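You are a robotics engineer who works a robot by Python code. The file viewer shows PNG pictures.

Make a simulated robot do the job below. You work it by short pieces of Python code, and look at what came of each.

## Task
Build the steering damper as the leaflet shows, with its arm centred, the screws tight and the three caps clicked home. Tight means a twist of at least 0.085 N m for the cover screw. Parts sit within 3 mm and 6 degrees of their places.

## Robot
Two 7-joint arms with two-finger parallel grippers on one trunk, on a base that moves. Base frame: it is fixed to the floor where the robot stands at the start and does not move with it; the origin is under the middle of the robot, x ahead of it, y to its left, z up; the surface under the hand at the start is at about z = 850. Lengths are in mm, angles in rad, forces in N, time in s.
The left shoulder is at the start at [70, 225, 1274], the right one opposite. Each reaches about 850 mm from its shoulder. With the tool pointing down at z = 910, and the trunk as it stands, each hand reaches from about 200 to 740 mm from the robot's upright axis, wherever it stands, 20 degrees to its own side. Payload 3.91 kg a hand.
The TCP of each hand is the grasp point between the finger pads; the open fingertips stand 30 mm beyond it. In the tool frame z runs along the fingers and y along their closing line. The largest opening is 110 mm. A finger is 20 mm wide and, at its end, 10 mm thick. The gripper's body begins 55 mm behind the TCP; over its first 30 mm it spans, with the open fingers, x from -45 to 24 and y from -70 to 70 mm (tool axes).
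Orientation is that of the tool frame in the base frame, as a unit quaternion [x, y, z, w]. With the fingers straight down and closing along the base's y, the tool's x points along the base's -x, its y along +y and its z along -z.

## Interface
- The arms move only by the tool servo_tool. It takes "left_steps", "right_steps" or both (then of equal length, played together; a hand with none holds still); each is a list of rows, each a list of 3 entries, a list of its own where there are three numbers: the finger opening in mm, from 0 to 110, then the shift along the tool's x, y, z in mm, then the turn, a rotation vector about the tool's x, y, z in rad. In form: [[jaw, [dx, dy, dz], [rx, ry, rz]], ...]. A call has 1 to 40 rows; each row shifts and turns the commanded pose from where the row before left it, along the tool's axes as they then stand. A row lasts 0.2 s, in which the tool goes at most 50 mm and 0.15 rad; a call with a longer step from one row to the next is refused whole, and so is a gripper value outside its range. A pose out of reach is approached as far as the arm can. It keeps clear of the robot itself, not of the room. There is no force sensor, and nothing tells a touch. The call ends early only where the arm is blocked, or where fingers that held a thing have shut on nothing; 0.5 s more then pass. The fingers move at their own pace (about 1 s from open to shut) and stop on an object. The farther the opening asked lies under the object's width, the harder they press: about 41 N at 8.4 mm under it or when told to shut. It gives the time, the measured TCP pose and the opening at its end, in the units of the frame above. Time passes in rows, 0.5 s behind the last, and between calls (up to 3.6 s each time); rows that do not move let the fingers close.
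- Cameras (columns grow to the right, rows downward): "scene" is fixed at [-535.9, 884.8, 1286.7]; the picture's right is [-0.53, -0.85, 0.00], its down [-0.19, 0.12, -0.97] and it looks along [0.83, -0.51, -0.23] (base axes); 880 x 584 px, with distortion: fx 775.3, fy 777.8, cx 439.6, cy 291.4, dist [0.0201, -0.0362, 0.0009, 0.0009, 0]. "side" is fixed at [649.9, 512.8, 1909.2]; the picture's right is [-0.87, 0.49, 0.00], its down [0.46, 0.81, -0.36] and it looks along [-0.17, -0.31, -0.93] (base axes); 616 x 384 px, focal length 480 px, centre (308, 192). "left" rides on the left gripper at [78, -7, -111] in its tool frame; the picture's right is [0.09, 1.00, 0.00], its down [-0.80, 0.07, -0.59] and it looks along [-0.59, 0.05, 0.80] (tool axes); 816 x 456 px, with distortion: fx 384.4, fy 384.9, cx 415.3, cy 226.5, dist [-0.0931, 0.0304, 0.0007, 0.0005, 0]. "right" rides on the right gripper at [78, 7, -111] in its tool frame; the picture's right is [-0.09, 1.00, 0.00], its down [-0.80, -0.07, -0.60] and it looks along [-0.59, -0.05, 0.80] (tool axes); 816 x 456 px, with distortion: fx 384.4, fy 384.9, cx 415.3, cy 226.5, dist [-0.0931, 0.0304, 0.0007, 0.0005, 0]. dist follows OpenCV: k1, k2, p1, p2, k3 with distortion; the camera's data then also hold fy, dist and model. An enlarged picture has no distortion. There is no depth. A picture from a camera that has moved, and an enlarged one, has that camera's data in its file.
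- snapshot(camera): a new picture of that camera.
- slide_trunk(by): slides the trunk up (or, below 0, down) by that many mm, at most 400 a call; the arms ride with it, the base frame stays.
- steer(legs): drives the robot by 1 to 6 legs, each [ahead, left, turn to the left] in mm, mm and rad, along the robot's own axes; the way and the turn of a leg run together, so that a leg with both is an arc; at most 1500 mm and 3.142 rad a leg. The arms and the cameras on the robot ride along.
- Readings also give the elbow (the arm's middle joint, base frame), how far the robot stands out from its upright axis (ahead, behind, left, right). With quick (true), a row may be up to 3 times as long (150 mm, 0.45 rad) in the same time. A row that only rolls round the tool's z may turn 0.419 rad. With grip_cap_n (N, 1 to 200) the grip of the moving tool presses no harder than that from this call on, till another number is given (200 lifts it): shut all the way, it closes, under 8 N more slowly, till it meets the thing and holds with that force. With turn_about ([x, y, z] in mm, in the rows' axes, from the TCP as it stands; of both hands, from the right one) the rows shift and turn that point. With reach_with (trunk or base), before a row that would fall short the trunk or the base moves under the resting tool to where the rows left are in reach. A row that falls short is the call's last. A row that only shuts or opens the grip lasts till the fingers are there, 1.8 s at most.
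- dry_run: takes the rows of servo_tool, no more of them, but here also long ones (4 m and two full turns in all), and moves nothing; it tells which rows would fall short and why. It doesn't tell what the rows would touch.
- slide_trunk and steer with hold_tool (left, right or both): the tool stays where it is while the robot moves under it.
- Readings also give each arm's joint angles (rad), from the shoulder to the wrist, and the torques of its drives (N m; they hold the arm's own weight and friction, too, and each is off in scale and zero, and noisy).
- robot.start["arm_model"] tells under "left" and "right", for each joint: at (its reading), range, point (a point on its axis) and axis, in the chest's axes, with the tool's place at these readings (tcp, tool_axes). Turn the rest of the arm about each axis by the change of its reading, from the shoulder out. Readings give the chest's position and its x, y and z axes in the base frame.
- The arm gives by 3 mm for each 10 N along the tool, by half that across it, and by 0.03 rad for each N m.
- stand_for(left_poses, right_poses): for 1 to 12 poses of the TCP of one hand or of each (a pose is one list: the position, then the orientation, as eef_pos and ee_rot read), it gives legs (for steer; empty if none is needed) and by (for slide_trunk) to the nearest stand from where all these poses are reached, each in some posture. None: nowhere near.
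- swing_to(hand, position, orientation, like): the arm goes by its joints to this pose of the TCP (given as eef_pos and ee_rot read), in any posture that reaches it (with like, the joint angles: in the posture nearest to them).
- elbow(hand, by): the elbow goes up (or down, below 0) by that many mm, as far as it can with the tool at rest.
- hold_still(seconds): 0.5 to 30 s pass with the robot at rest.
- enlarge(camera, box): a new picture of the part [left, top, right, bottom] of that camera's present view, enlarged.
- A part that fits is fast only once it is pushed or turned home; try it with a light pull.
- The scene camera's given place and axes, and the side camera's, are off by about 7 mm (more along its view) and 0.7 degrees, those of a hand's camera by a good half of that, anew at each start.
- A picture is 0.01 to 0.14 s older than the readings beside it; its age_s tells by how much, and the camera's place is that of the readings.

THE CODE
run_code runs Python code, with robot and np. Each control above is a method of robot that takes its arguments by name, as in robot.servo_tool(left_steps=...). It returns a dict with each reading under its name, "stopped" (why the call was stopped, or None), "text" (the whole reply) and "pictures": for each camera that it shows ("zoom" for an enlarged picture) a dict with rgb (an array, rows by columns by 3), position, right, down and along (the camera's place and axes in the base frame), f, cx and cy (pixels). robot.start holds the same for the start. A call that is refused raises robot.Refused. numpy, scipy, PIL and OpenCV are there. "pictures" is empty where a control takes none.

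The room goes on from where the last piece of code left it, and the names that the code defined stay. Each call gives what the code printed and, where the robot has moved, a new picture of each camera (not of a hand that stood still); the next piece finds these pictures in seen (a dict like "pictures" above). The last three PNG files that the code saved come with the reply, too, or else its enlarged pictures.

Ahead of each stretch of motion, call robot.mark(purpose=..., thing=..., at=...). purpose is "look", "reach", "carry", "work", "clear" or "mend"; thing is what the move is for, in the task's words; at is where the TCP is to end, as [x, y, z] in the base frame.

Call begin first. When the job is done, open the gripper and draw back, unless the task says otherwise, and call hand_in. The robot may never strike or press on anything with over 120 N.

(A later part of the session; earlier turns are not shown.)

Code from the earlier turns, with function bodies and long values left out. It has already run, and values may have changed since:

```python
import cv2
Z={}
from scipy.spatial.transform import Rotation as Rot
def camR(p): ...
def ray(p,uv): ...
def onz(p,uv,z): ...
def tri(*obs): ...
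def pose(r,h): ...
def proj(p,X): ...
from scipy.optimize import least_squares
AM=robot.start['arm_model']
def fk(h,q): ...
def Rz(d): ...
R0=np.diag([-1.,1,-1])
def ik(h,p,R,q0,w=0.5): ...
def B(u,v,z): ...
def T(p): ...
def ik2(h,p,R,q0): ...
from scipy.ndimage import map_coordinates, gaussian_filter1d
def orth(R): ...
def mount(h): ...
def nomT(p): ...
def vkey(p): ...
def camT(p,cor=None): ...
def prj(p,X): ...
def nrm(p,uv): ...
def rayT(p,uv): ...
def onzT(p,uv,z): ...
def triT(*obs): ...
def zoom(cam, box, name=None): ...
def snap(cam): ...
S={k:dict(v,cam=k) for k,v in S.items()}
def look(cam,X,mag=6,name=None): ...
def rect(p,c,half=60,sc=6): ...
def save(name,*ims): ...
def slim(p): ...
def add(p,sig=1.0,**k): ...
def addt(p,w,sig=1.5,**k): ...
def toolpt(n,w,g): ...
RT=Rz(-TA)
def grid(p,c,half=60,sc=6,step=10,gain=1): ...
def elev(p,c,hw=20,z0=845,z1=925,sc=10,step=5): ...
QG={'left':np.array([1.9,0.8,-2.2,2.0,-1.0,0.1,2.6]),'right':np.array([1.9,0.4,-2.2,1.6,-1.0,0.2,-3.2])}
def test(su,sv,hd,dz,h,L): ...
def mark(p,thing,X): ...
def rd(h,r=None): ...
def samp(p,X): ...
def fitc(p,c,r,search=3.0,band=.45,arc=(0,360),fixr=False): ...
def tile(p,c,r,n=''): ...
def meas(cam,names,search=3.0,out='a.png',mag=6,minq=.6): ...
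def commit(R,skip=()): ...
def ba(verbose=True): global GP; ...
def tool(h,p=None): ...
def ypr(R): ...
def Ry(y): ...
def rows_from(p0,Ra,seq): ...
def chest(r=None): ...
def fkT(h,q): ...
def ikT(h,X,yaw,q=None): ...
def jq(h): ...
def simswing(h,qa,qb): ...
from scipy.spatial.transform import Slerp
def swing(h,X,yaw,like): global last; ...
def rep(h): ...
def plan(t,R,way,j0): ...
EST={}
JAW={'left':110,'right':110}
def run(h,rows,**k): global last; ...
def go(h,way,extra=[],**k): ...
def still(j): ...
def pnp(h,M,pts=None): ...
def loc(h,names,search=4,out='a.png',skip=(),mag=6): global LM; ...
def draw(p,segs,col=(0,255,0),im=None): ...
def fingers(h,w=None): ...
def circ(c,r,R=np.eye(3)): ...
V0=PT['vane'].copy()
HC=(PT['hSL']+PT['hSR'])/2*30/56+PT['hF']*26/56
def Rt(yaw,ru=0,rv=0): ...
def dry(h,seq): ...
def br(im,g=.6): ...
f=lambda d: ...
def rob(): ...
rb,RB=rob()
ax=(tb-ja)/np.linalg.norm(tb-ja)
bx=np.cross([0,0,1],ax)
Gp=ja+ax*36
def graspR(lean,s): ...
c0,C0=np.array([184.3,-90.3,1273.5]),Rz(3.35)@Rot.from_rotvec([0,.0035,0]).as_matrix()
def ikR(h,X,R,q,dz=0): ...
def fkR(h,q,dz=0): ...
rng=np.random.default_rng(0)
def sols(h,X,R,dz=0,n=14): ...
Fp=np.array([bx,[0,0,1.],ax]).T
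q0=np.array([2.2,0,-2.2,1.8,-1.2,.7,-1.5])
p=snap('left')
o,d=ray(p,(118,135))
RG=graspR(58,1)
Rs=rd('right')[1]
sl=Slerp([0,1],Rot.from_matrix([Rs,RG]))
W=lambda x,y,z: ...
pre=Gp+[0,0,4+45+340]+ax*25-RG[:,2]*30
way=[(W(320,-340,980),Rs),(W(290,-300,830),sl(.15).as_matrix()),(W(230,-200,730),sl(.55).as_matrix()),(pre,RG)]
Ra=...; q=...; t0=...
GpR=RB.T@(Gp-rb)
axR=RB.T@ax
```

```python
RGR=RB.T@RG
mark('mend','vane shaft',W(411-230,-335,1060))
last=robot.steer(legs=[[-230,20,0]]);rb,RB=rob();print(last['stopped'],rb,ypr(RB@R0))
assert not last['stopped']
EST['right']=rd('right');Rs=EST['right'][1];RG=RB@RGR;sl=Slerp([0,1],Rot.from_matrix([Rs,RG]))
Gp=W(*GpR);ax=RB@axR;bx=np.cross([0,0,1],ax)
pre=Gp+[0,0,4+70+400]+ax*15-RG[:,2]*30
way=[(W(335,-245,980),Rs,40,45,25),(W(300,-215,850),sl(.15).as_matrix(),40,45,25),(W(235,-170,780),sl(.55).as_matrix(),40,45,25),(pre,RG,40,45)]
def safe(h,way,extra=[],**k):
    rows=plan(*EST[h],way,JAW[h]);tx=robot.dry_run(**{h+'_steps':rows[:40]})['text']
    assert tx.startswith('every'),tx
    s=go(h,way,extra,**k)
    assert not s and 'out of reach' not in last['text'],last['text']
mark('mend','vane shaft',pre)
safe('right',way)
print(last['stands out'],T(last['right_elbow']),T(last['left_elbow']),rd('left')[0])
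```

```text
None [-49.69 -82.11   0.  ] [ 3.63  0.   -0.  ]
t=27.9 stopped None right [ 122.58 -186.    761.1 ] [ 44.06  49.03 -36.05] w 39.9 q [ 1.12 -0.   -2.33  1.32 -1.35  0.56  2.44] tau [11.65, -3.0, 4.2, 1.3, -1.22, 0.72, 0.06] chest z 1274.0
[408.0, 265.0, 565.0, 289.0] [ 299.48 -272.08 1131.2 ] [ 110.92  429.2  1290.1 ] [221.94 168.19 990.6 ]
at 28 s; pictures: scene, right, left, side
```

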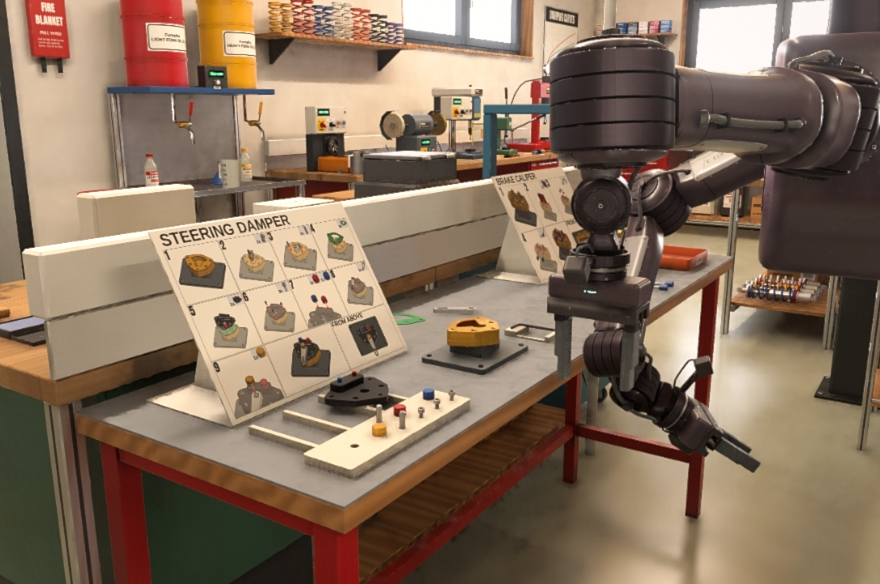

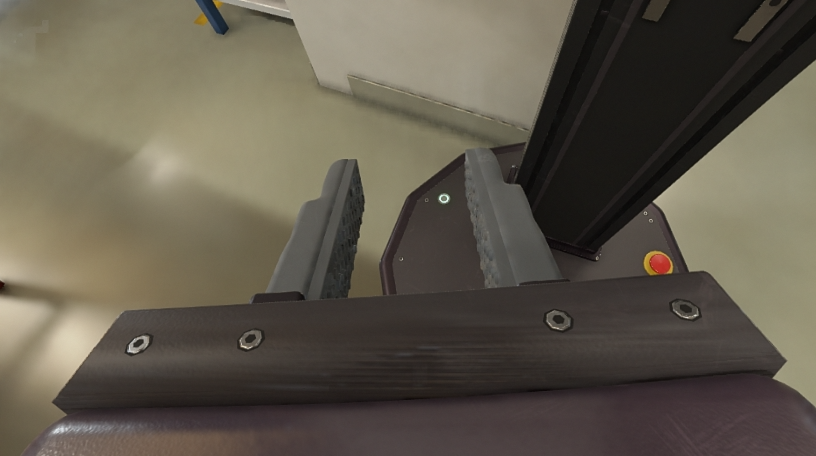

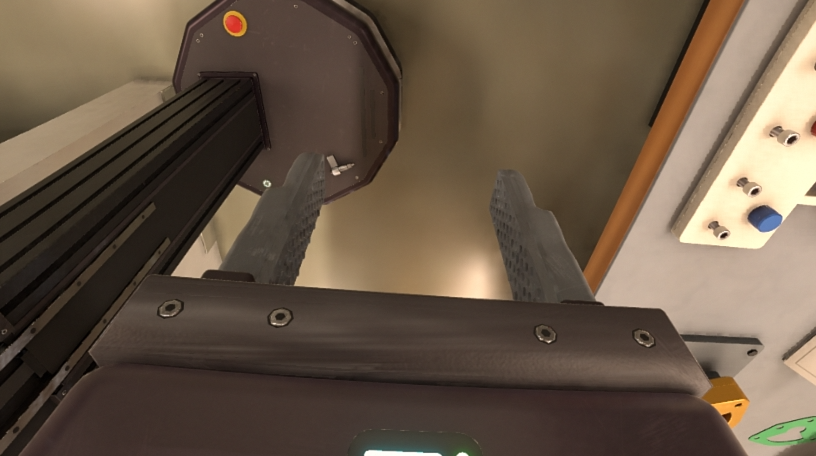

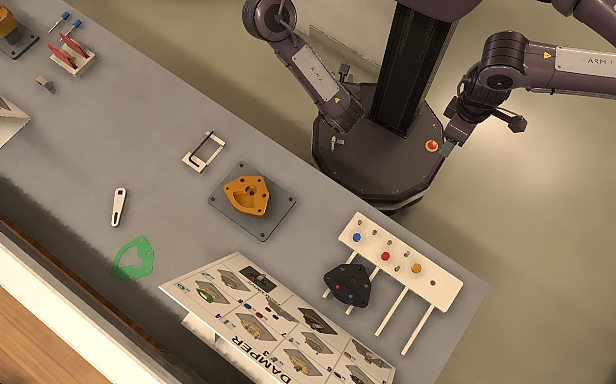

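```python
Z['d_drop']=zoom('side',[300,122,370,166]);Z['l_drop2']=zoom('left',[290,138,390,194])
mark('mend','vane shaft',pre-[0,0,400])
last=robot.slide_trunk(by=-400);rep('right');assert not last['stopped']
Z['r_drop3']=look('right',Gp,3);Z['l_drop3']=look('left',Gp,6)
save('a.png',br(Z['d_drop']['rgb']),br(Z['l_drop2']['rgb']));save('b.png',br(Z['r_drop3']['rgb']));save('c.png',br(Z['l_drop3']['rgb']))
```

```text
t=33.1 stopped None right [ 122.34 -186.77  362.6 ] [ 44.28  48.99 -36.42] w 39.9 q [ 1.12 -0.   -2.33  1.31 -1.35  0.56  2.44] tau [10.82, -2.54, 4.3, 1.68, -1.21, 0.73, -0.01] chest z 873.1
at 33 s; pictures: scene, right, left, side, a.png, b.png, c.png
```

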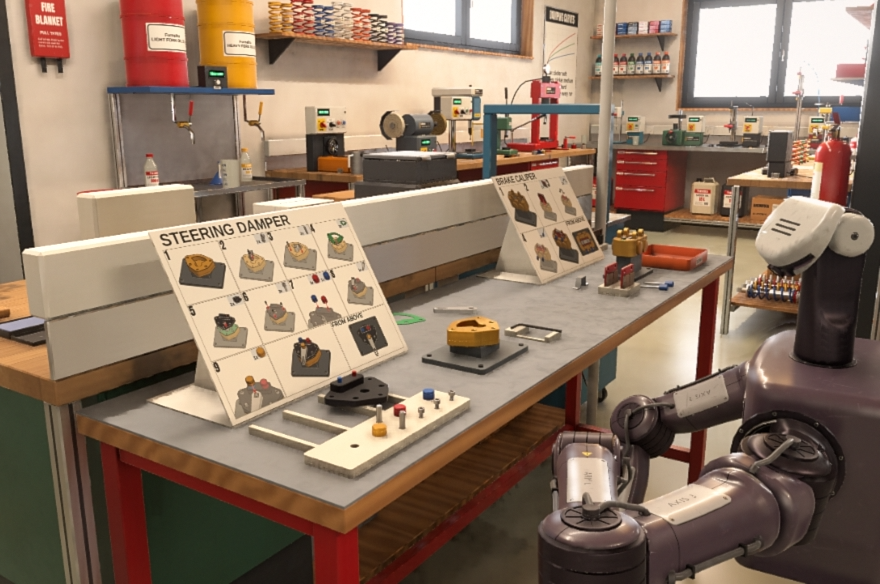

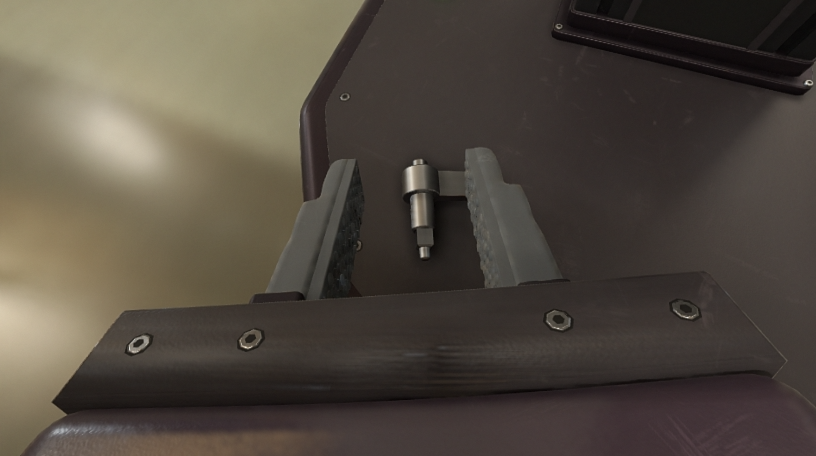

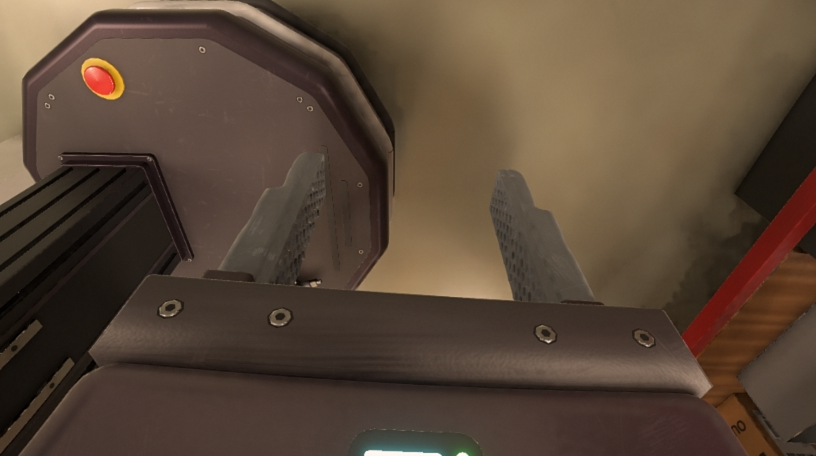

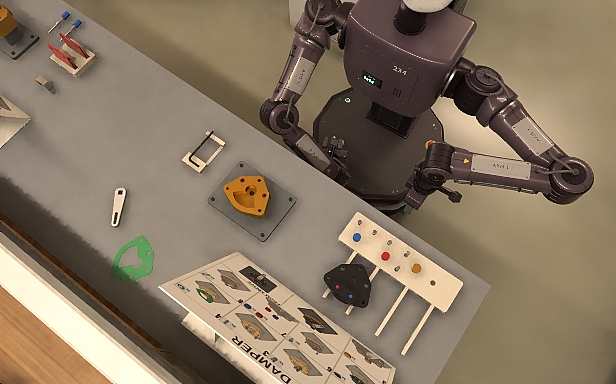

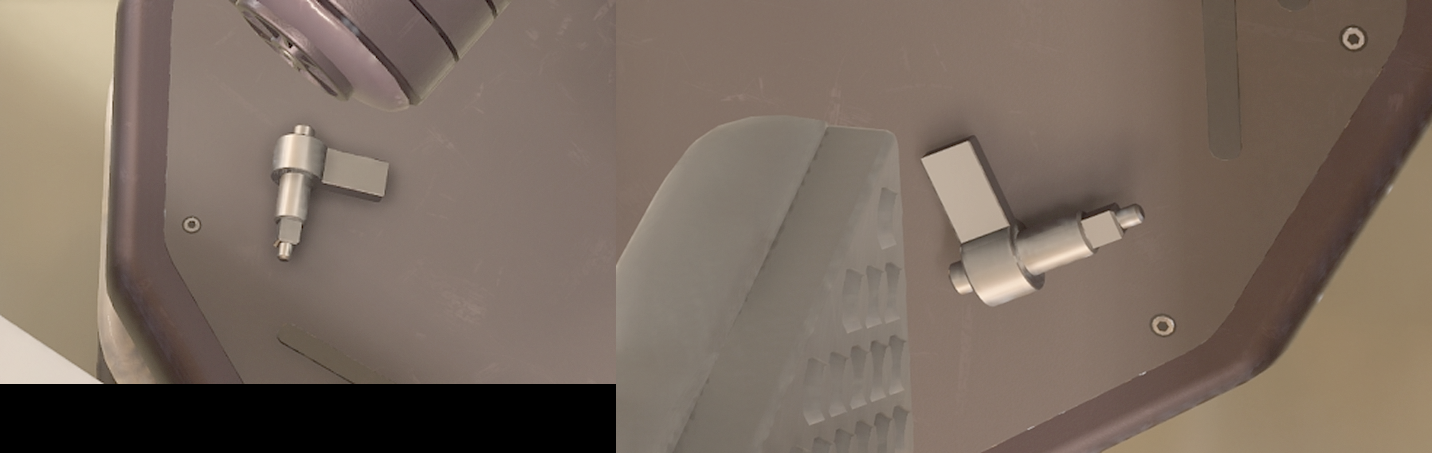

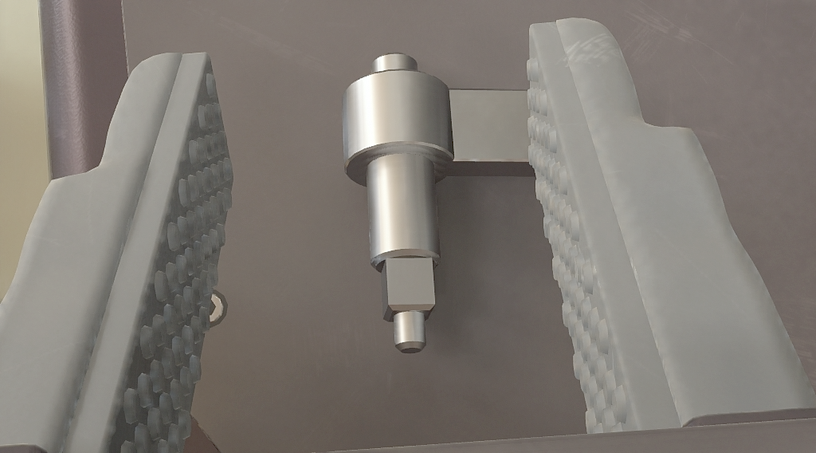

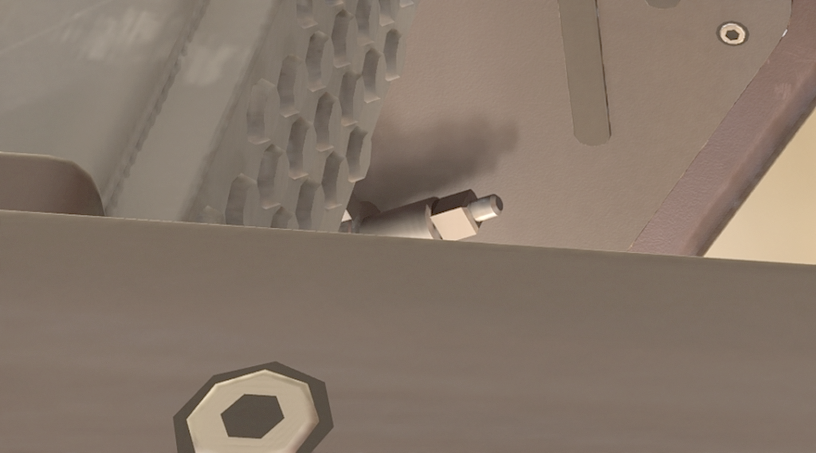

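```python
def cyl(r,z0,z1,sides=(1,-1),c=(0,0)): return ('cyl',r,z0,z1,sides,c)
def seg(a,b): return ('seg',np.array(a,float),np.array(b,float))
def arcm(r,z,a0=-70,a1=70,c=(0,0),rel=True): return ('arc',r,z,a0,a1,c,rel)
def curves(model,t,R,o):
    oc=R.T@(o-t);out=[]
    for m in model:
        if m[0]=='seg': out.append(np.linspace(m[1],m[2],max(5,int(np.linalg.norm(m[1]-m[2])*1.5))))
        else:
            c=np.array(m[5]);d=oc[:2]-c;a=np.arctan2(d[1],d[0])
            if m[0]=='cyl':
                for s in m[4]:
                    b=a+s*np.arccos(m[1]/np.linalg.norm(d));xy=c+m[1]*np.array([np.cos(b),np.sin(b)]);out.append(np.linspace(np.r_[xy,m[2]],np.r_[xy,m[3]],max(5,int(abs(m[3]-m[2])*1.5))))
            else:
                b=(a if m[6] else 0)+np.radians(np.linspace(m[3],m[4],max(8,int(np.radians(m[4]-m[3])*m[1]*1.5))));out.append(np.c_[c[0]+m[1]*np.cos(b),c[1]+m[1]*np.sin(b),0*b+m[2]])
    return [t+c@R.T for c in out]
def fitm(views,t,R,sig=(3,3,3,.05,.05,.05),ranges=(1.5,1,.6,.4,.3),out='a.png',gam=.7):
    t0,R0_=np.array(t,float),R;x=np.zeros(6);sig=np.array(sig,float)
    P=lambda x:(t0+x[:3],Rot.from_rotvec(x[3:]).as_matrix()@R0_)
    ims=[cv2.GaussianBlur(np.sqrt(p['rgb'].astype(np.float32))*16,(0,0),.8) for p,_ in views]
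    for rg in ranges:
        D=[]
        for (p,model),im in zip(views,ims):
            o=camT(p)[0];C=curves(model,*P(x),o);U=[prj(p,c) for c in C];Tn=np.vstack([np.gradient(u,axis=0) for u in U]);U=np.vstack(U)
            N=np.c_[-Tn[:,1],Tn[:,0]]/np.linalg.norm(Tn,axis=1)[:,None];k=p['f']/((P(x)[0]-o)@camT(p)[1][:,2])
            s=np.arange(-max(rg*k,2)-1,max(rg*k,2)+1,.2);Q=(U[:,None]+N[:,None]*s[None,:,None]).astype(np.float32)
            g=np.linalg.norm(gaussian_filter1d(cv2.remap(im,Q[...,0],Q[...,1],cv2.INTER_LINEAR,borderMode=cv2.BORDER_REPLICATE),2,axis=1,order=1),axis=-1)
            j=g.argmax(1);w=np.clip(g.max(1)/1.0,0,1)*(j>1)*(j<len(s)-2);D.append((p,model,o,U+N*s[j][:,None],N,w/k))
        def f(x): return np.concatenate([((prj(p,np.vstack(curves(m,*P(x),o)))-E)*N).sum(1)*w/.1 for p,m,o,E,N,w in D]+[np.repeat(x/sig,16)/4])
        s=least_squares(f,x,x_scale=sig,loss='cauchy',f_scale=max(1,rg*3));x=s.x
    r=s.fun[:-96]*.1;print('fit: d',x[:3],np.degrees(x[3:]),'inl %.2f med %.3f'%((abs(r)<.15).mean(),np.median(abs(r))))
    if out: save(out,*[draw(p,curves(m,*P(x),camT(p)[0]),im=np.ascontiguousarray(br(p['rgb'],gam))) for p,m in views])
    return P(x)
p=Z['r_drop3']
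top,e=triT((p,(410,349)),(Z['l_drop3'],(497,205)),(Z['l_drop2'],(1141-616,212)),(Z['d_drop'],(284,259)));print(top,e)
top=onzT(p,(410,349),top[2]);jb=onzT(p,(395,62),top[2]);a=(top-jb)/np.linalg.norm(top-jb);print(np.linalg.norm(top-jb),a)
b=Rot.from_rotvec(-a*np.radians(11)).apply(np.cross([0,0,1],a));Rv=np.array([b,np.cross(a,b),a]).T
VM=[cyl(5,1.5,4),cyl(11.5,9,24.5),cyl(7,31,44),cyl(3,58,62.5),arcm(11.5,8.5),arcm(11.5,25),arcm(7,45),arcm(2.04,63.8,100,260),seg((-4.5,4.5,47),(-4.5,4.5,54.5)),seg((4.5,4.5,47),(4.5,4.5,54.5)),seg((13,4,8),(26,4,8)),seg((13,4,25.3),(26,4,25.3))]
tv,Rv=fitm([(p,VM)],top-a*63.8,Rv,sig=(3,3,3,.03,.03,.05));print(tv,Rv.T,tv+Rv[:,2]*63.8)
print(tool('right')[0],rd('right')[0],EST['right'][0]-[0,0,400])
```

```text
[ 109.56 -193.46  271.8 ] [0.95 1.12 1.82 0.84]
63.63251753610707 [0.9  0.45 0.  ]
fit: d [-0.94 -1.14 -4.15] [ 0.86 -2.02  0.57] inl 0.70 med 0.084
[  52.46 -222.76  267.65] [[-0.44  0.88 -0.19]
 [-0.12  0.15  0.98]
 [ 0.89  0.45  0.04]] [ 109.24 -193.76  270.09]
[ 123.12 -186.63  363.54] [ 122.34 -186.77  362.6 ] [ 122.57 -185.78  358.9 ]
at 33 s; pictures: a.png
```

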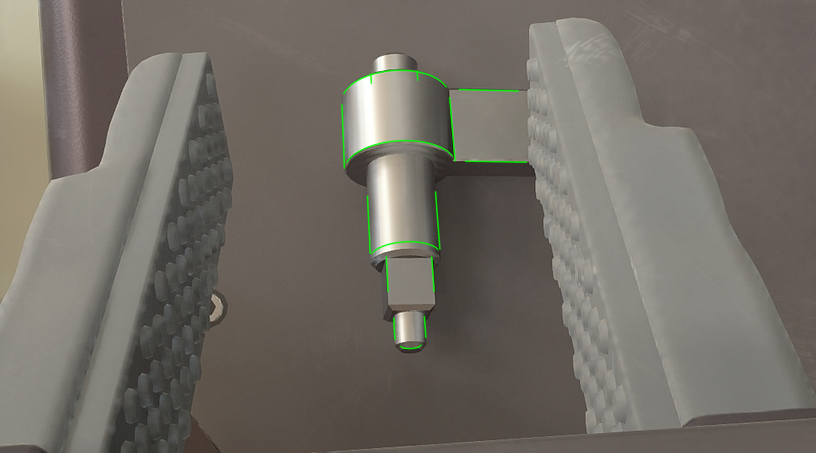

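```python
Rv0=np.array([b,np.cross(a,b),a]).T
VM=[cyl(11.5,10,24),cyl(7,32,44),cyl(3,58,62),arcm(11.5,24.7),arcm(7,44.6),arcm(2.04,63.8,100,260),seg((-4.5,4.5,47),(-4.5,4.5,54.5)),seg((4.5,4.5,47),(4.5,4.5,54.5)),seg((13,4,8.3),(26,4,8.3)),seg((13,4,25),(26,4,25))]
tv,Rv=fitm([(p,VM)],top-a*63.8,Rv0,sig=(2,2,1,.004,.004,.03),ranges=(.8,.5,.3),out='b.png');print(tv)
ax=Rv[:,2]*[1,1,0];ax/=np.linalg.norm(ax);bx=np.cross([0,0,1],ax);RG=graspR(58,1)
EST['right']=tool('right')
XG=tv+ax*32.5+[0,0,2.5]-RG[:,2]*30
print(dry('right',[(XG,RG)]))
mark('mend','vane shaft',XG)
last=robot.slide_trunk(by=-50);EST['right']=(EST['right'][0]-[0,0,50],EST['right'][1])
safe('right',[(XG+ax*6+[0,0,6],RG,30,10)],extra=still(30)*2)
p=look('right',tv+ax*30,3);EST['right']=tool('right')
tv2,Rv2=fitm([(p,VM[:8])],tv,Rv,sig=(3,3,3,.004,.004,.03),ranges=(2.5,2,1.5,.8,.5,.3));print(tv2,EST['right'][0],XG+ax*6+[0,0,6])
```

```text
fit: d [ 0.16 -0.28 -0.94] [ 0.07 -0.53  0.32] inl 0.67 med 0.066
[  53.57 -221.9   270.86]
every row is in reach
t=35.5 stopped None right [ 110.02 -195.49  292.6 ] [ 43.63  49.16 -36.15] w 30.2 q [ 1.06 -0.   -2.35  1.27 -1.32  0.54  2.44] tau [11.46, -2.66, 4.58, 2.21, -1.11, 0.67, 0.03] chest z 823.9
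fit: d [ -7.33  -2.39 -13.9 ] [ 0.07  0.09 -1.6 ] inl 0.66 med 0.084
[  46.24 -224.29  256.95] [ 110.97 -193.62  293.99] [ 110.64 -193.07  295.25]
at 35 s; pictures: scene, right, left, side, b.png, a.png
```

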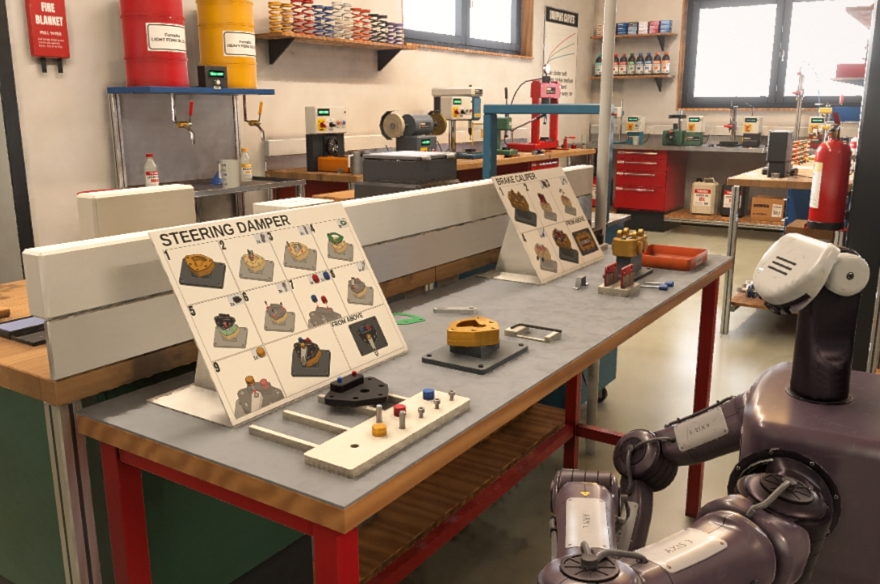

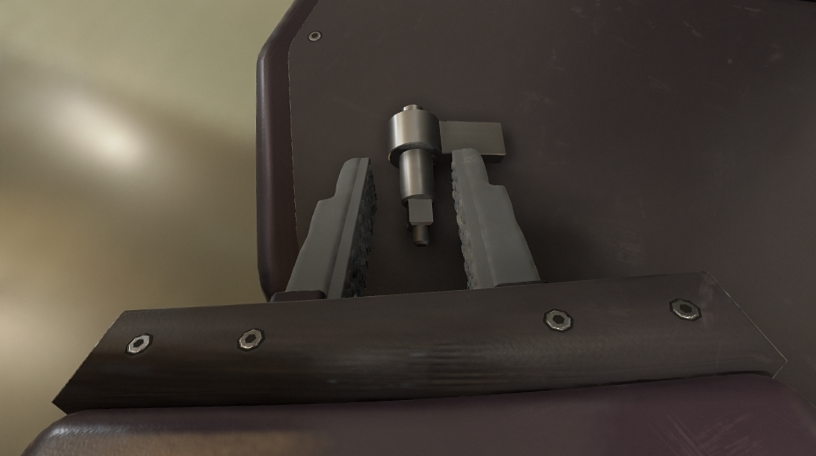

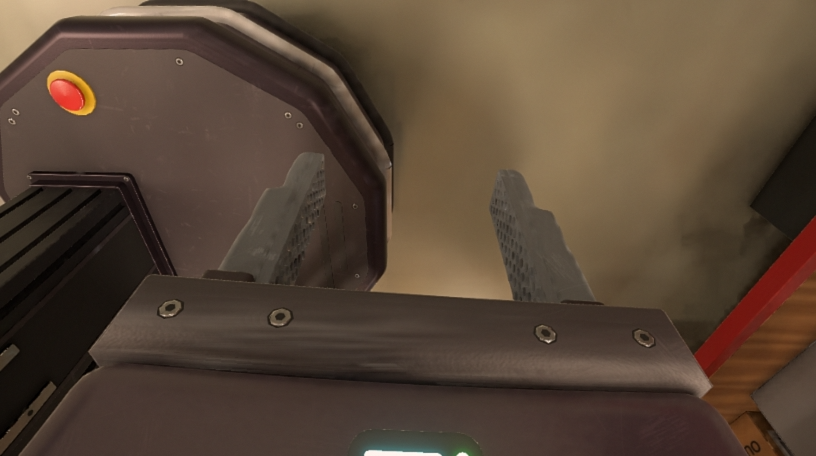

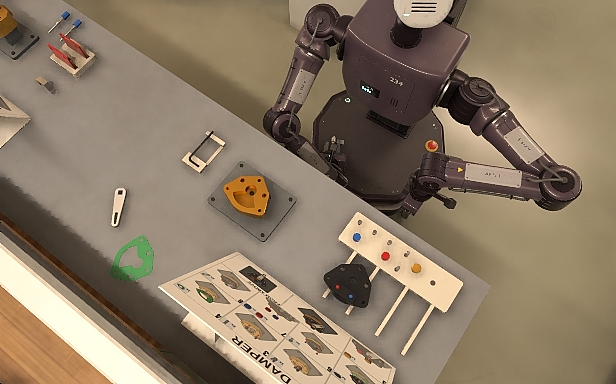

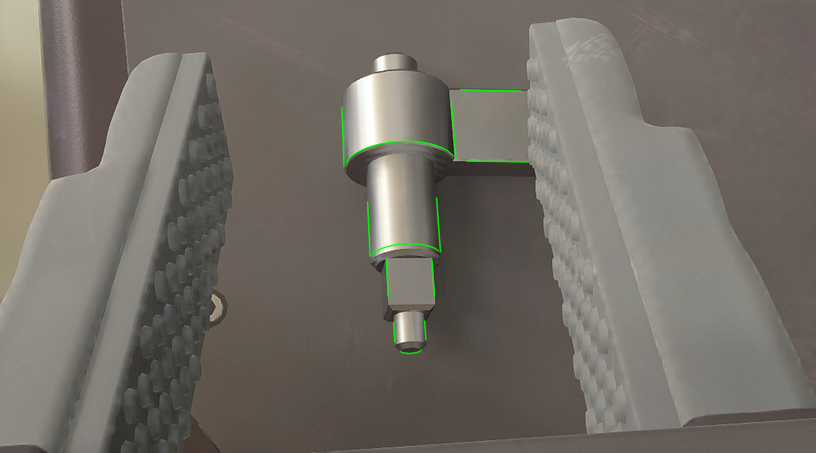

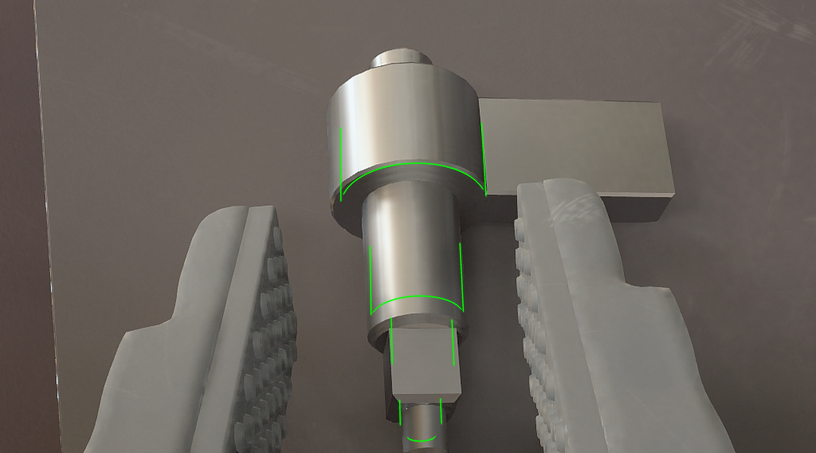

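```python
def onplane(p,uv,P0,n):
    o,d=rayT(p,uv);return o+d*((np.array(P0)-o)@n)/(d@n)
for uv,du in [((106,456),4),((147,465),-4),((149,563),-4),((280,207),-4.5),((281,265),-4.5)]: print(onplane(Z['s_t2'],uv,V0+[du,0,0],np.array([1.,0,0]))-V0+[0,0,63.8])
p=zoom('right',[270,95,570,262]);Z['r_drop4']=p
VM2=VM+[seg((38.5,4,8.3),(38.5,4,25))]
save('a.png',draw(p,curves(VM2,tv,Rv,camT(p)[0]),im=br(p['rgb'])))
```

```text
[ 4.   38.28 24.44]
[-4.   37.79 24.73]
[-4.   38.09  8.34]
[-4.5   4.79 56.54]
[-4.5   4.94 46.74]
at 35 s; pictures: a.png
```

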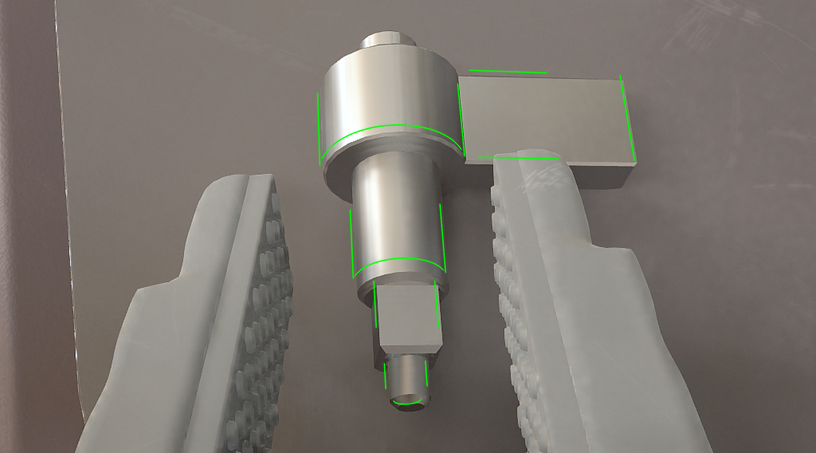

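```python
VM2=[cyl(11.5,10,24),cyl(7,32,44),cyl(3,58,62),arcm(11.5,24.8),arcm(7,45.2),seg((-4.5,4.5,47),(-4.5,4.5,54.5)),seg((4.5,4.5,47),(4.5,4.5,54.5)),seg((13,4,8.4),(36,4,8.4)),seg((29,4,24.8),(37,4,24.8)),seg((38.3,4,9),(38.3,4,24))]
tv2,Rv2=fitm([(p,VM2)],tv+ax*1+bx*.3,Rv,sig=(1,1,1,.004,.004,.02),ranges=(.6,.5,.3),out='a.png')
t,R=EST['right'];print(tv2,'tip in vane frame',np.array([bx,[0,0,1],ax])@(t+R[:,2]*30-tv2))
assert np.linalg.norm(tv2-tv)<3.5
XG=tv2+ax*32.3+[0,0,2]-RG[:,2]*30
safe('right',[(XG,RG,30,5)],extra=still(30)+still(0))
assert 10<last['right_gripper_width']<15
safe('right',[(XG+[0,0,20],RG,0,10)],extra=still(0))
p=zoom('right',[270,95,570,262]);t,R=tool('right')
VINt,VINR=RG.T@(tv2-XG),RG.T@Rv2
save('b.png',draw(p,curves(VM2,t+R@VINt,R@VINR,camT(p)[0]),im=br(p['rgb'])));Z['r_hold0']=p
```

```text
fit: d [0.49 0.41 0.66] [-0.15  0.64 -0.01] inl 0.66 med 0.062
[  54.82 -220.78  271.52] tip in vane frame [-1.09  6.6  36.91]
t=37.0 stopped None right [ 107.11 -193.92  287.9 ] [ 43.56  49.33 -35.64] w 12.7 q [ 1.05  0.   -2.35  1.27 -1.31  0.53  2.44] tau [9.9, -2.94, 4.34, 2.2, -1.04, 0.73, 0.05] chest z 824.0
t=38.1 stopped None right [ 105.69 -194.37  309.2 ] [ 43.61  49.3  -35.52] w 12.7 q [ 1.09  0.04 -2.31  1.37 -1.33  0.5   2.48] tau [10.6, -2.62, 4.49, 2.16, -1.36, 0.88, 0.01] chest z 823.9
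at 38 s; pictures: scene, right, side, a.png, b.png
```

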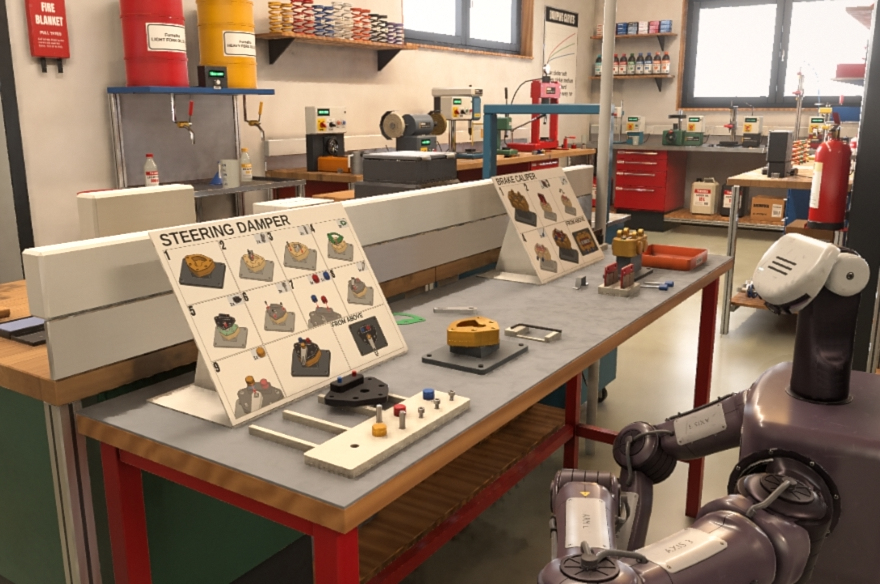

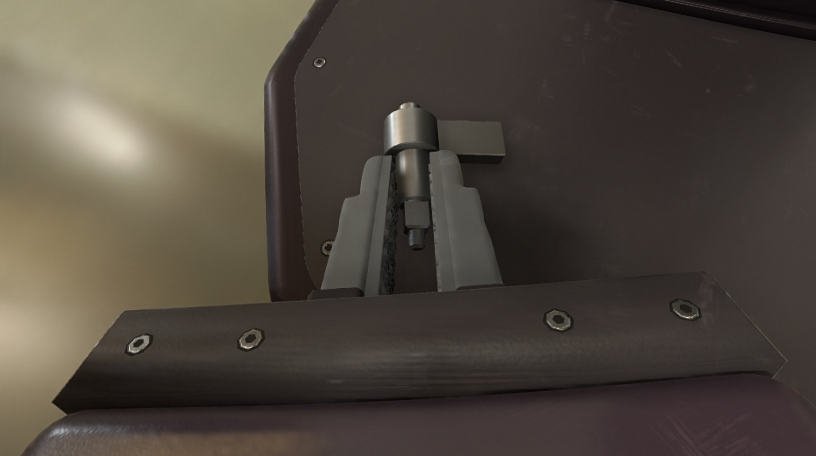

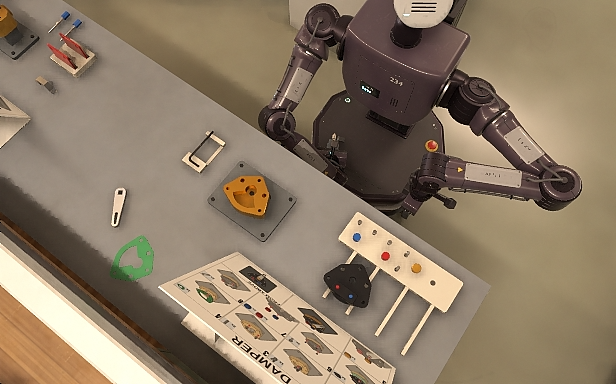

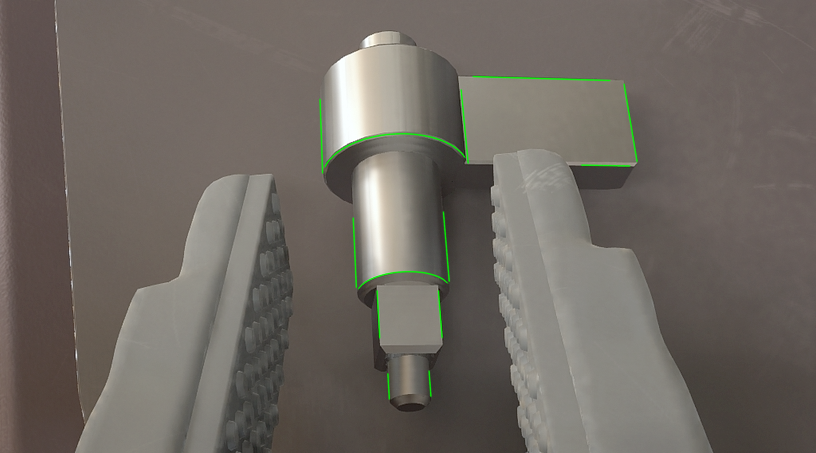

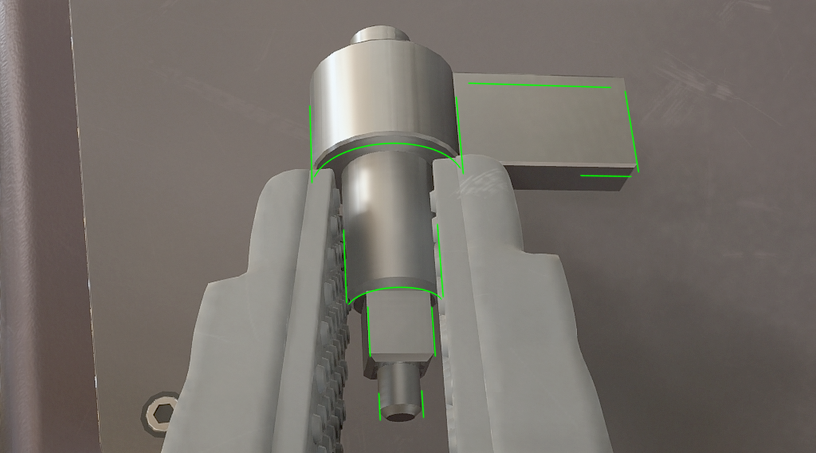

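```python
last=robot.hold_still(seconds=3);rep('right')
p=zoom('right',[270,95,570,262])
def cmp(a,b):
    g=lambda x:br(x['rgb']).mean(2).astype(np.uint8);return np.dstack([g(a),g(b),g(b)])
save('a.png',cmp(Z['r_hold0'],p))
```

```text
t=41.1 stopped None right [ 105.51 -194.51  309.1 ] [ 43.61  49.3  -35.52] w 12.7 q [ 1.09  0.04 -2.31  1.37 -1.33  0.5   2.48] tau [11.03, -2.23, 4.82, 2.36, -1.31, 0.89, 0.02] chest z 823.9
at 41 s; pictures: scene, side, a.png
```

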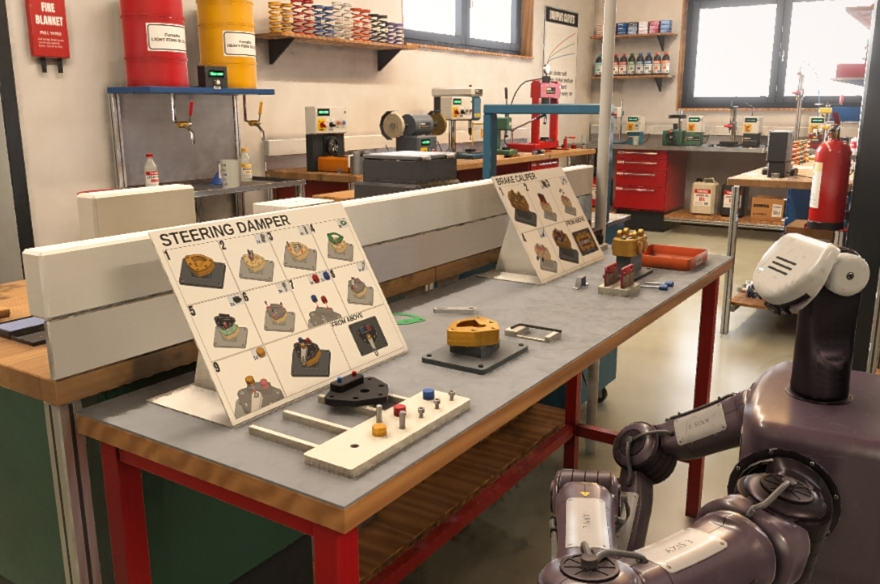

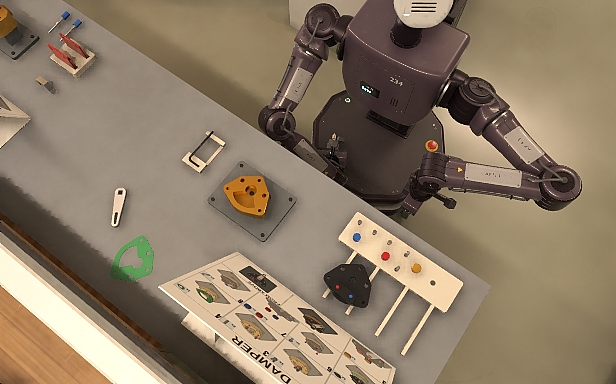

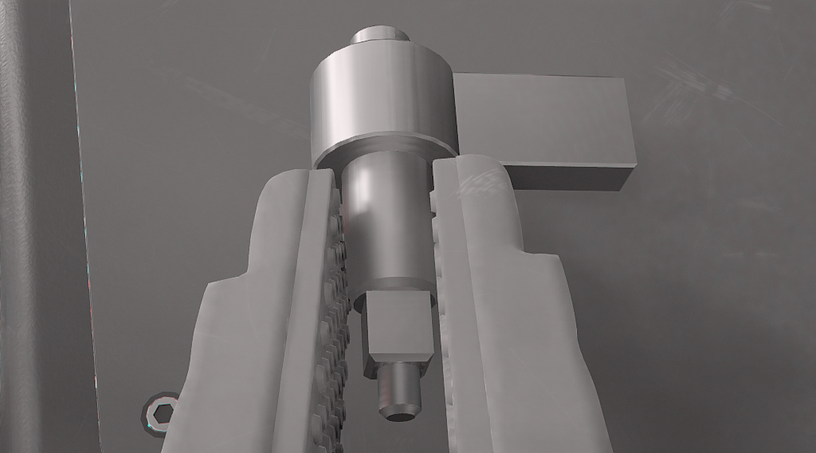

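```python
t,R=tool('right');VM3=[cyl(11.5,10,22),cyl(3,58,62),arcm(11.5,24.8,-55,55),arcm(7,45.2),seg((-4.5,4.5,47),(-4.5,4.5,54.5)),seg((4.5,4.5,47),(4.5,4.5,54.5)),seg((13,4,8.4),(36,4,8.4)),seg((24,4,24.8),(37,4,24.8)),seg((38.3,4,9),(38.3,4,24))]
a_,b_=fitm([(p,VM3)],t+R@VINt-R@VINR[:,2]*1.7,R@VINR,sig=(1,1,1,.006,.006,.02),ranges=(.6,.5,.3),out='a.png')
VINt,VINR=R.T@(a_-t),R.T@b_;print(VINt,VINR.T)
RP=VINR.T;XP=np.r_[HC[:2],882]-RP@VINt;print(XP,RP[:,2])
POS=[('left','d1',[471.7,224,900],Ry(-90)),('left','d1up',[471.7,224,935],Ry(-90)),('left','s1up',[472,99,935],Ry(-90)),('left','hSR',[591,-181,950],Ry(-90)),('right','gask',[835,-258,880],Ry(-357)),('right','vane',XP,RP)]
def ev(su,sv,hd,dz):
    o=[]
    for h,n,X,R in POS:
        q=QG[h].copy();q[6]={'gask':2.1,'vane':-1.5}.get(n,1.2)
        if n=='vane': q=np.array([2.3,-.1,-2.2,1.8,-1.2,.7,-1.5])
        q,e,m=ik2(h,Rz(-hd)@(np.array(X)-[su+3,sv,1273.5+dz]),Rz(-hd)@R,q);o.append('%s %.2f%s'%(n,m,'!' if e>1 else '')+(' q2=%.2f'%q[1] if n=='d1up' else ''))
    print((su,sv,hd,dz),o)
for st in [(180,-90,3,0),(180,-70,3,0),(180,-70,3,-50),(170,-70,5,-20),(185,-60,2,-20),(165,-80,7,-20),(180,-50,3,-20)]: ev(*st)
```

```text
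fit: d [-0.07  0.02  0.14] [-0.05  1.04 -0.2 ] inl 0.75 med 0.055
[16.47  0.05 59.86] [[-0.16  0.98  0.1 ]
 [ 0.82  0.18 -0.54]
 [-0.55 -0.   -0.84]]
[ 561.84 -117.23  941.14] [ 0.1  -0.54 -0.84]
(180, -90, 3, 0) ['d1 0.27', 'd1up 0.19 q2=1.39', 's1up 0.15', 'hSR 0.22', 'gask 0.34', 'vane 0.06']
(180, -70, 3, 0) ['d1 0.25', 'd1up 0.18 q2=1.31', 's1up 0.16', 'hSR 0.15', 'gask 0.34', 'vane 0.12']
(180, -70, 3, -50) ['d1 0.16', 'd1up 0.09 q2=1.33', 's1up 0.08', 'hSR 0.17', 'gask 0.31', 'vane 0.12']
(170, -70, 5, -20) ['d1 0.26', 'd1up 0.20 q2=1.22', 's1up 0.18', 'hSR 0.11', 'gask 0.33', 'vane 0.16']
(185, -60, 2, -20) ['d1 0.18', 'd1up 0.11 q2=1.33', 's1up 0.11', 'hSR 0.15', 'gask 0.34', 'vane 0.12']
(165, -80, 7, -20) ['d1 0.29', 'd1up 0.23 q2=1.17', 's1up 0.22', 'hSR 0.09', 'gask 0.33', 'vane 0.17']
(180, -50, 3, -20) ['d1 0.19', 'd1up 0.13 q2=1.23', 's1up 0.14', 'hSR 0.09', 'gask 0.34', 'vane 0.17']
at 41 s; pictures: a.png
```

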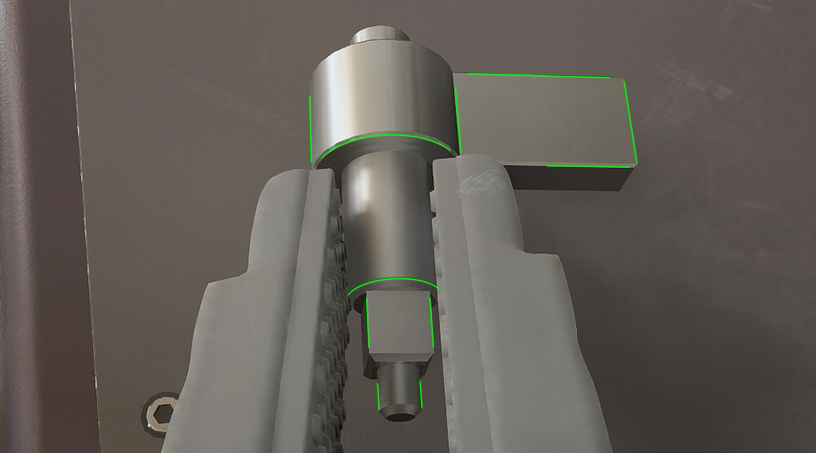

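```python
mark('mend','vane shaft',EST['right'][0]+[0,0,445])
last=robot.slide_trunk(by=400);assert not last['stopped'];last=robot.slide_trunk(by=45);rep('right')
assert last['right_gripper_width']>12
EST['right']=((rd('right')[0]+tool('right')[0])/2,tool('right')[1]);rb,RB=rob()
ST=np.array([168,-75,0.]);SR=Rz(4.5)
Xc=W(*(SR.T@(XP+[0,0,62]-ST)));Rc=RB@SR.T@RP
R1=Rz(15)@graspR(30,1)
way=[(W(235,-175,810),R1,0,30,15),(W(305,-200,890),-262,0,30,15),(W(355,-160,985),-165,0,30,15),(Xc,Rc,0,30)]
q=jq('right');t0,Ra=EST['right'];c,C=chest()
for w in way:
    X,R=w[0],w[1] if isinstance(w[1],np.ndarray) else Ry(w[1])
    for s in (.34,.67,1):
        q,e,m=ik2('right',C.T@(t0+(X-t0)*s-c),C.T@Slerp([0,1],Rot.from_matrix([Ra,R]))(s).as_matrix(),q);print(q,'%.1f %.2f'%(e,m))
    t0,Ra=X,R
rows=plan(*EST['right'],way,0);print(len(rows),robot.dry_run(right_steps=rows[:40])['text'])
```

```text
t=47.7 stopped None right [ 106.05 -194.53  753.9 ] [ 43.95  49.21 -35.93] w 12.7 q [ 1.1   0.04 -2.32  1.38 -1.32  0.51  2.49] tau [11.89, -1.86, 5.14, 2.78, -1.3, 0.77, 0.07] chest z 1267.4
[ 1.27  0.11 -2.35  1.6  -1.22  0.4   2.53] 0.0 0.22
[ 1.38  0.21 -2.32  1.77 -1.21  0.23  2.5 ] 0.0 0.24
[ 1.47  0.33 -2.31  1.91 -1.2   0.07  2.44] 0.0 0.26
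[ 1.57  0.45 -2.29  2.08 -1.19 -0.09  2.14] 0.0 0.27
[ 1.64  0.65 -2.25  2.21 -1.17 -0.23  1.73] 0.0 0.29
[ 1.68  0.92 -2.19  2.29 -1.12 -0.28  1.21] 0.0 0.22
[ 1.83  0.85 -2.2   2.3  -1.13 -0.15  0.72] 0.0 0.21
[ 1.96  0.78 -2.2   2.3  -1.13 -0.02  0.22] 0.0 0.22
[ 2.07  0.71 -2.2   2.27 -1.12  0.11 -0.3 ] 0.0 0.24
[ 2.13  0.34 -2.24  2.1  -1.12  0.33 -0.65] 0.0 0.33
[ 2.19  0.   -2.28  1.95 -1.14  0.5  -1.05] 0.0 0.28
[ 2.2  -0.26 -2.28  1.82 -1.24  0.55 -1.5 ] 0.1 0.15
37 every row is in reach
at 48 s; pictures: scene, right, left, side
```

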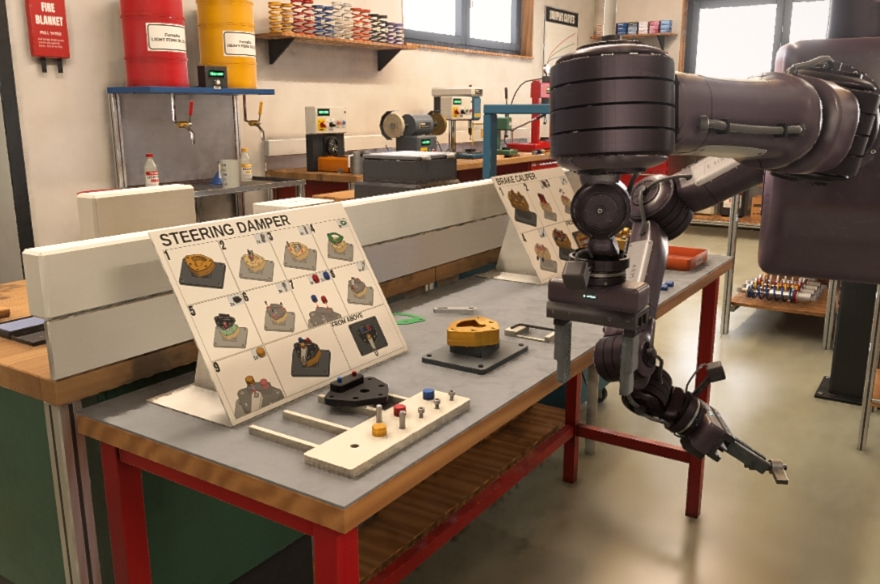

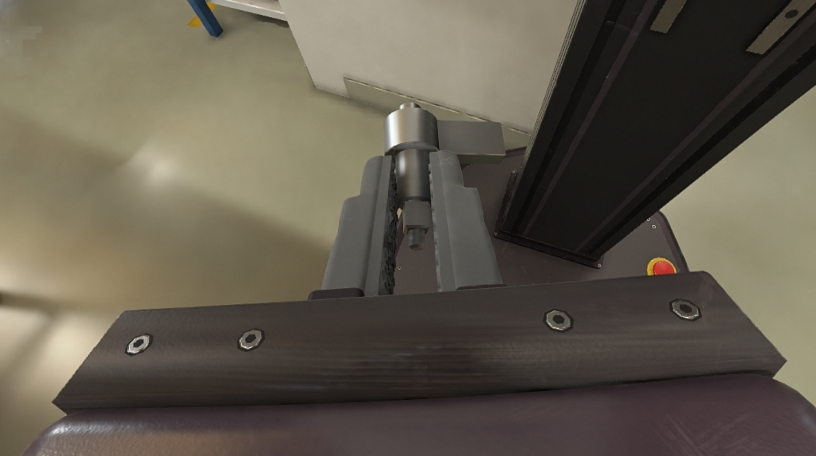

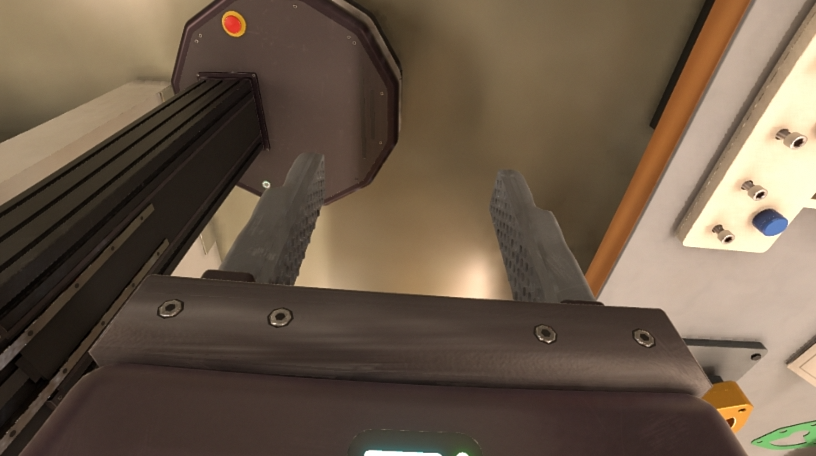

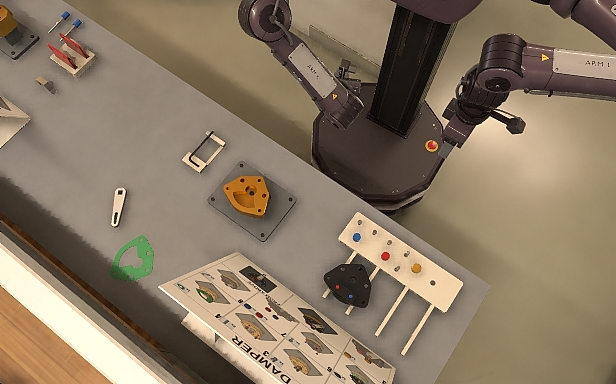

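```python
mark('mend','vane shaft',Xc)
safe('right',way)
assert last['right_gripper_width']>12
p=zoom('right',[270,95,570,262]);save('a.png',cmp(Z['r_hold0'],p))
t,R=rd('right');print('journal tip',t+R@VINt,'left tip',rd('left')[0]);assert (t+R@VINt)[2]>935
rb,RB=rob();d=RB.T@(ST-rb);th=np.radians(4.5-ypr(RB@R0)[0])
mark('carry','vane shaft',XP+[0,0,62])
last=robot.steer(legs=[[float(d[0]),float(d[1]-d[0]*th/2),float(th)]]);rep('right');rb,RB=rob();print(rb,ypr(RB@R0))
```

```text
t=55.6 stopped None right [ 343.09 -128.5  1004.5 ] [-81.86  -5.23 -32.58] w 12.7 q [ 2.16 -0.21 -2.23  1.82 -1.3   0.5  -1.5 ] tau [13.73, 4.24, 3.87, -3.04, -1.35, 0.14, -0.04] chest z 1268.6
journal tip [ 346.27 -146.96  945.31] left tip [222.66 168.3  985.1 ]
t=58.1 stopped None right [ 563.86 -118.64 1004.2 ] [-81.36  -5.37 -32.56] w 12.7 q [ 2.16 -0.21 -2.24  1.82 -1.3   0.5  -1.51] tau [13.88, 3.93, 4.57, -2.71, -1.46, 0.1, 0.09] chest z 1268.1
[169.94 -77.56   0.  ] [ 4.32  0.   -0.  ]
at 58 s; pictures: scene, right, left, side, a.png
```

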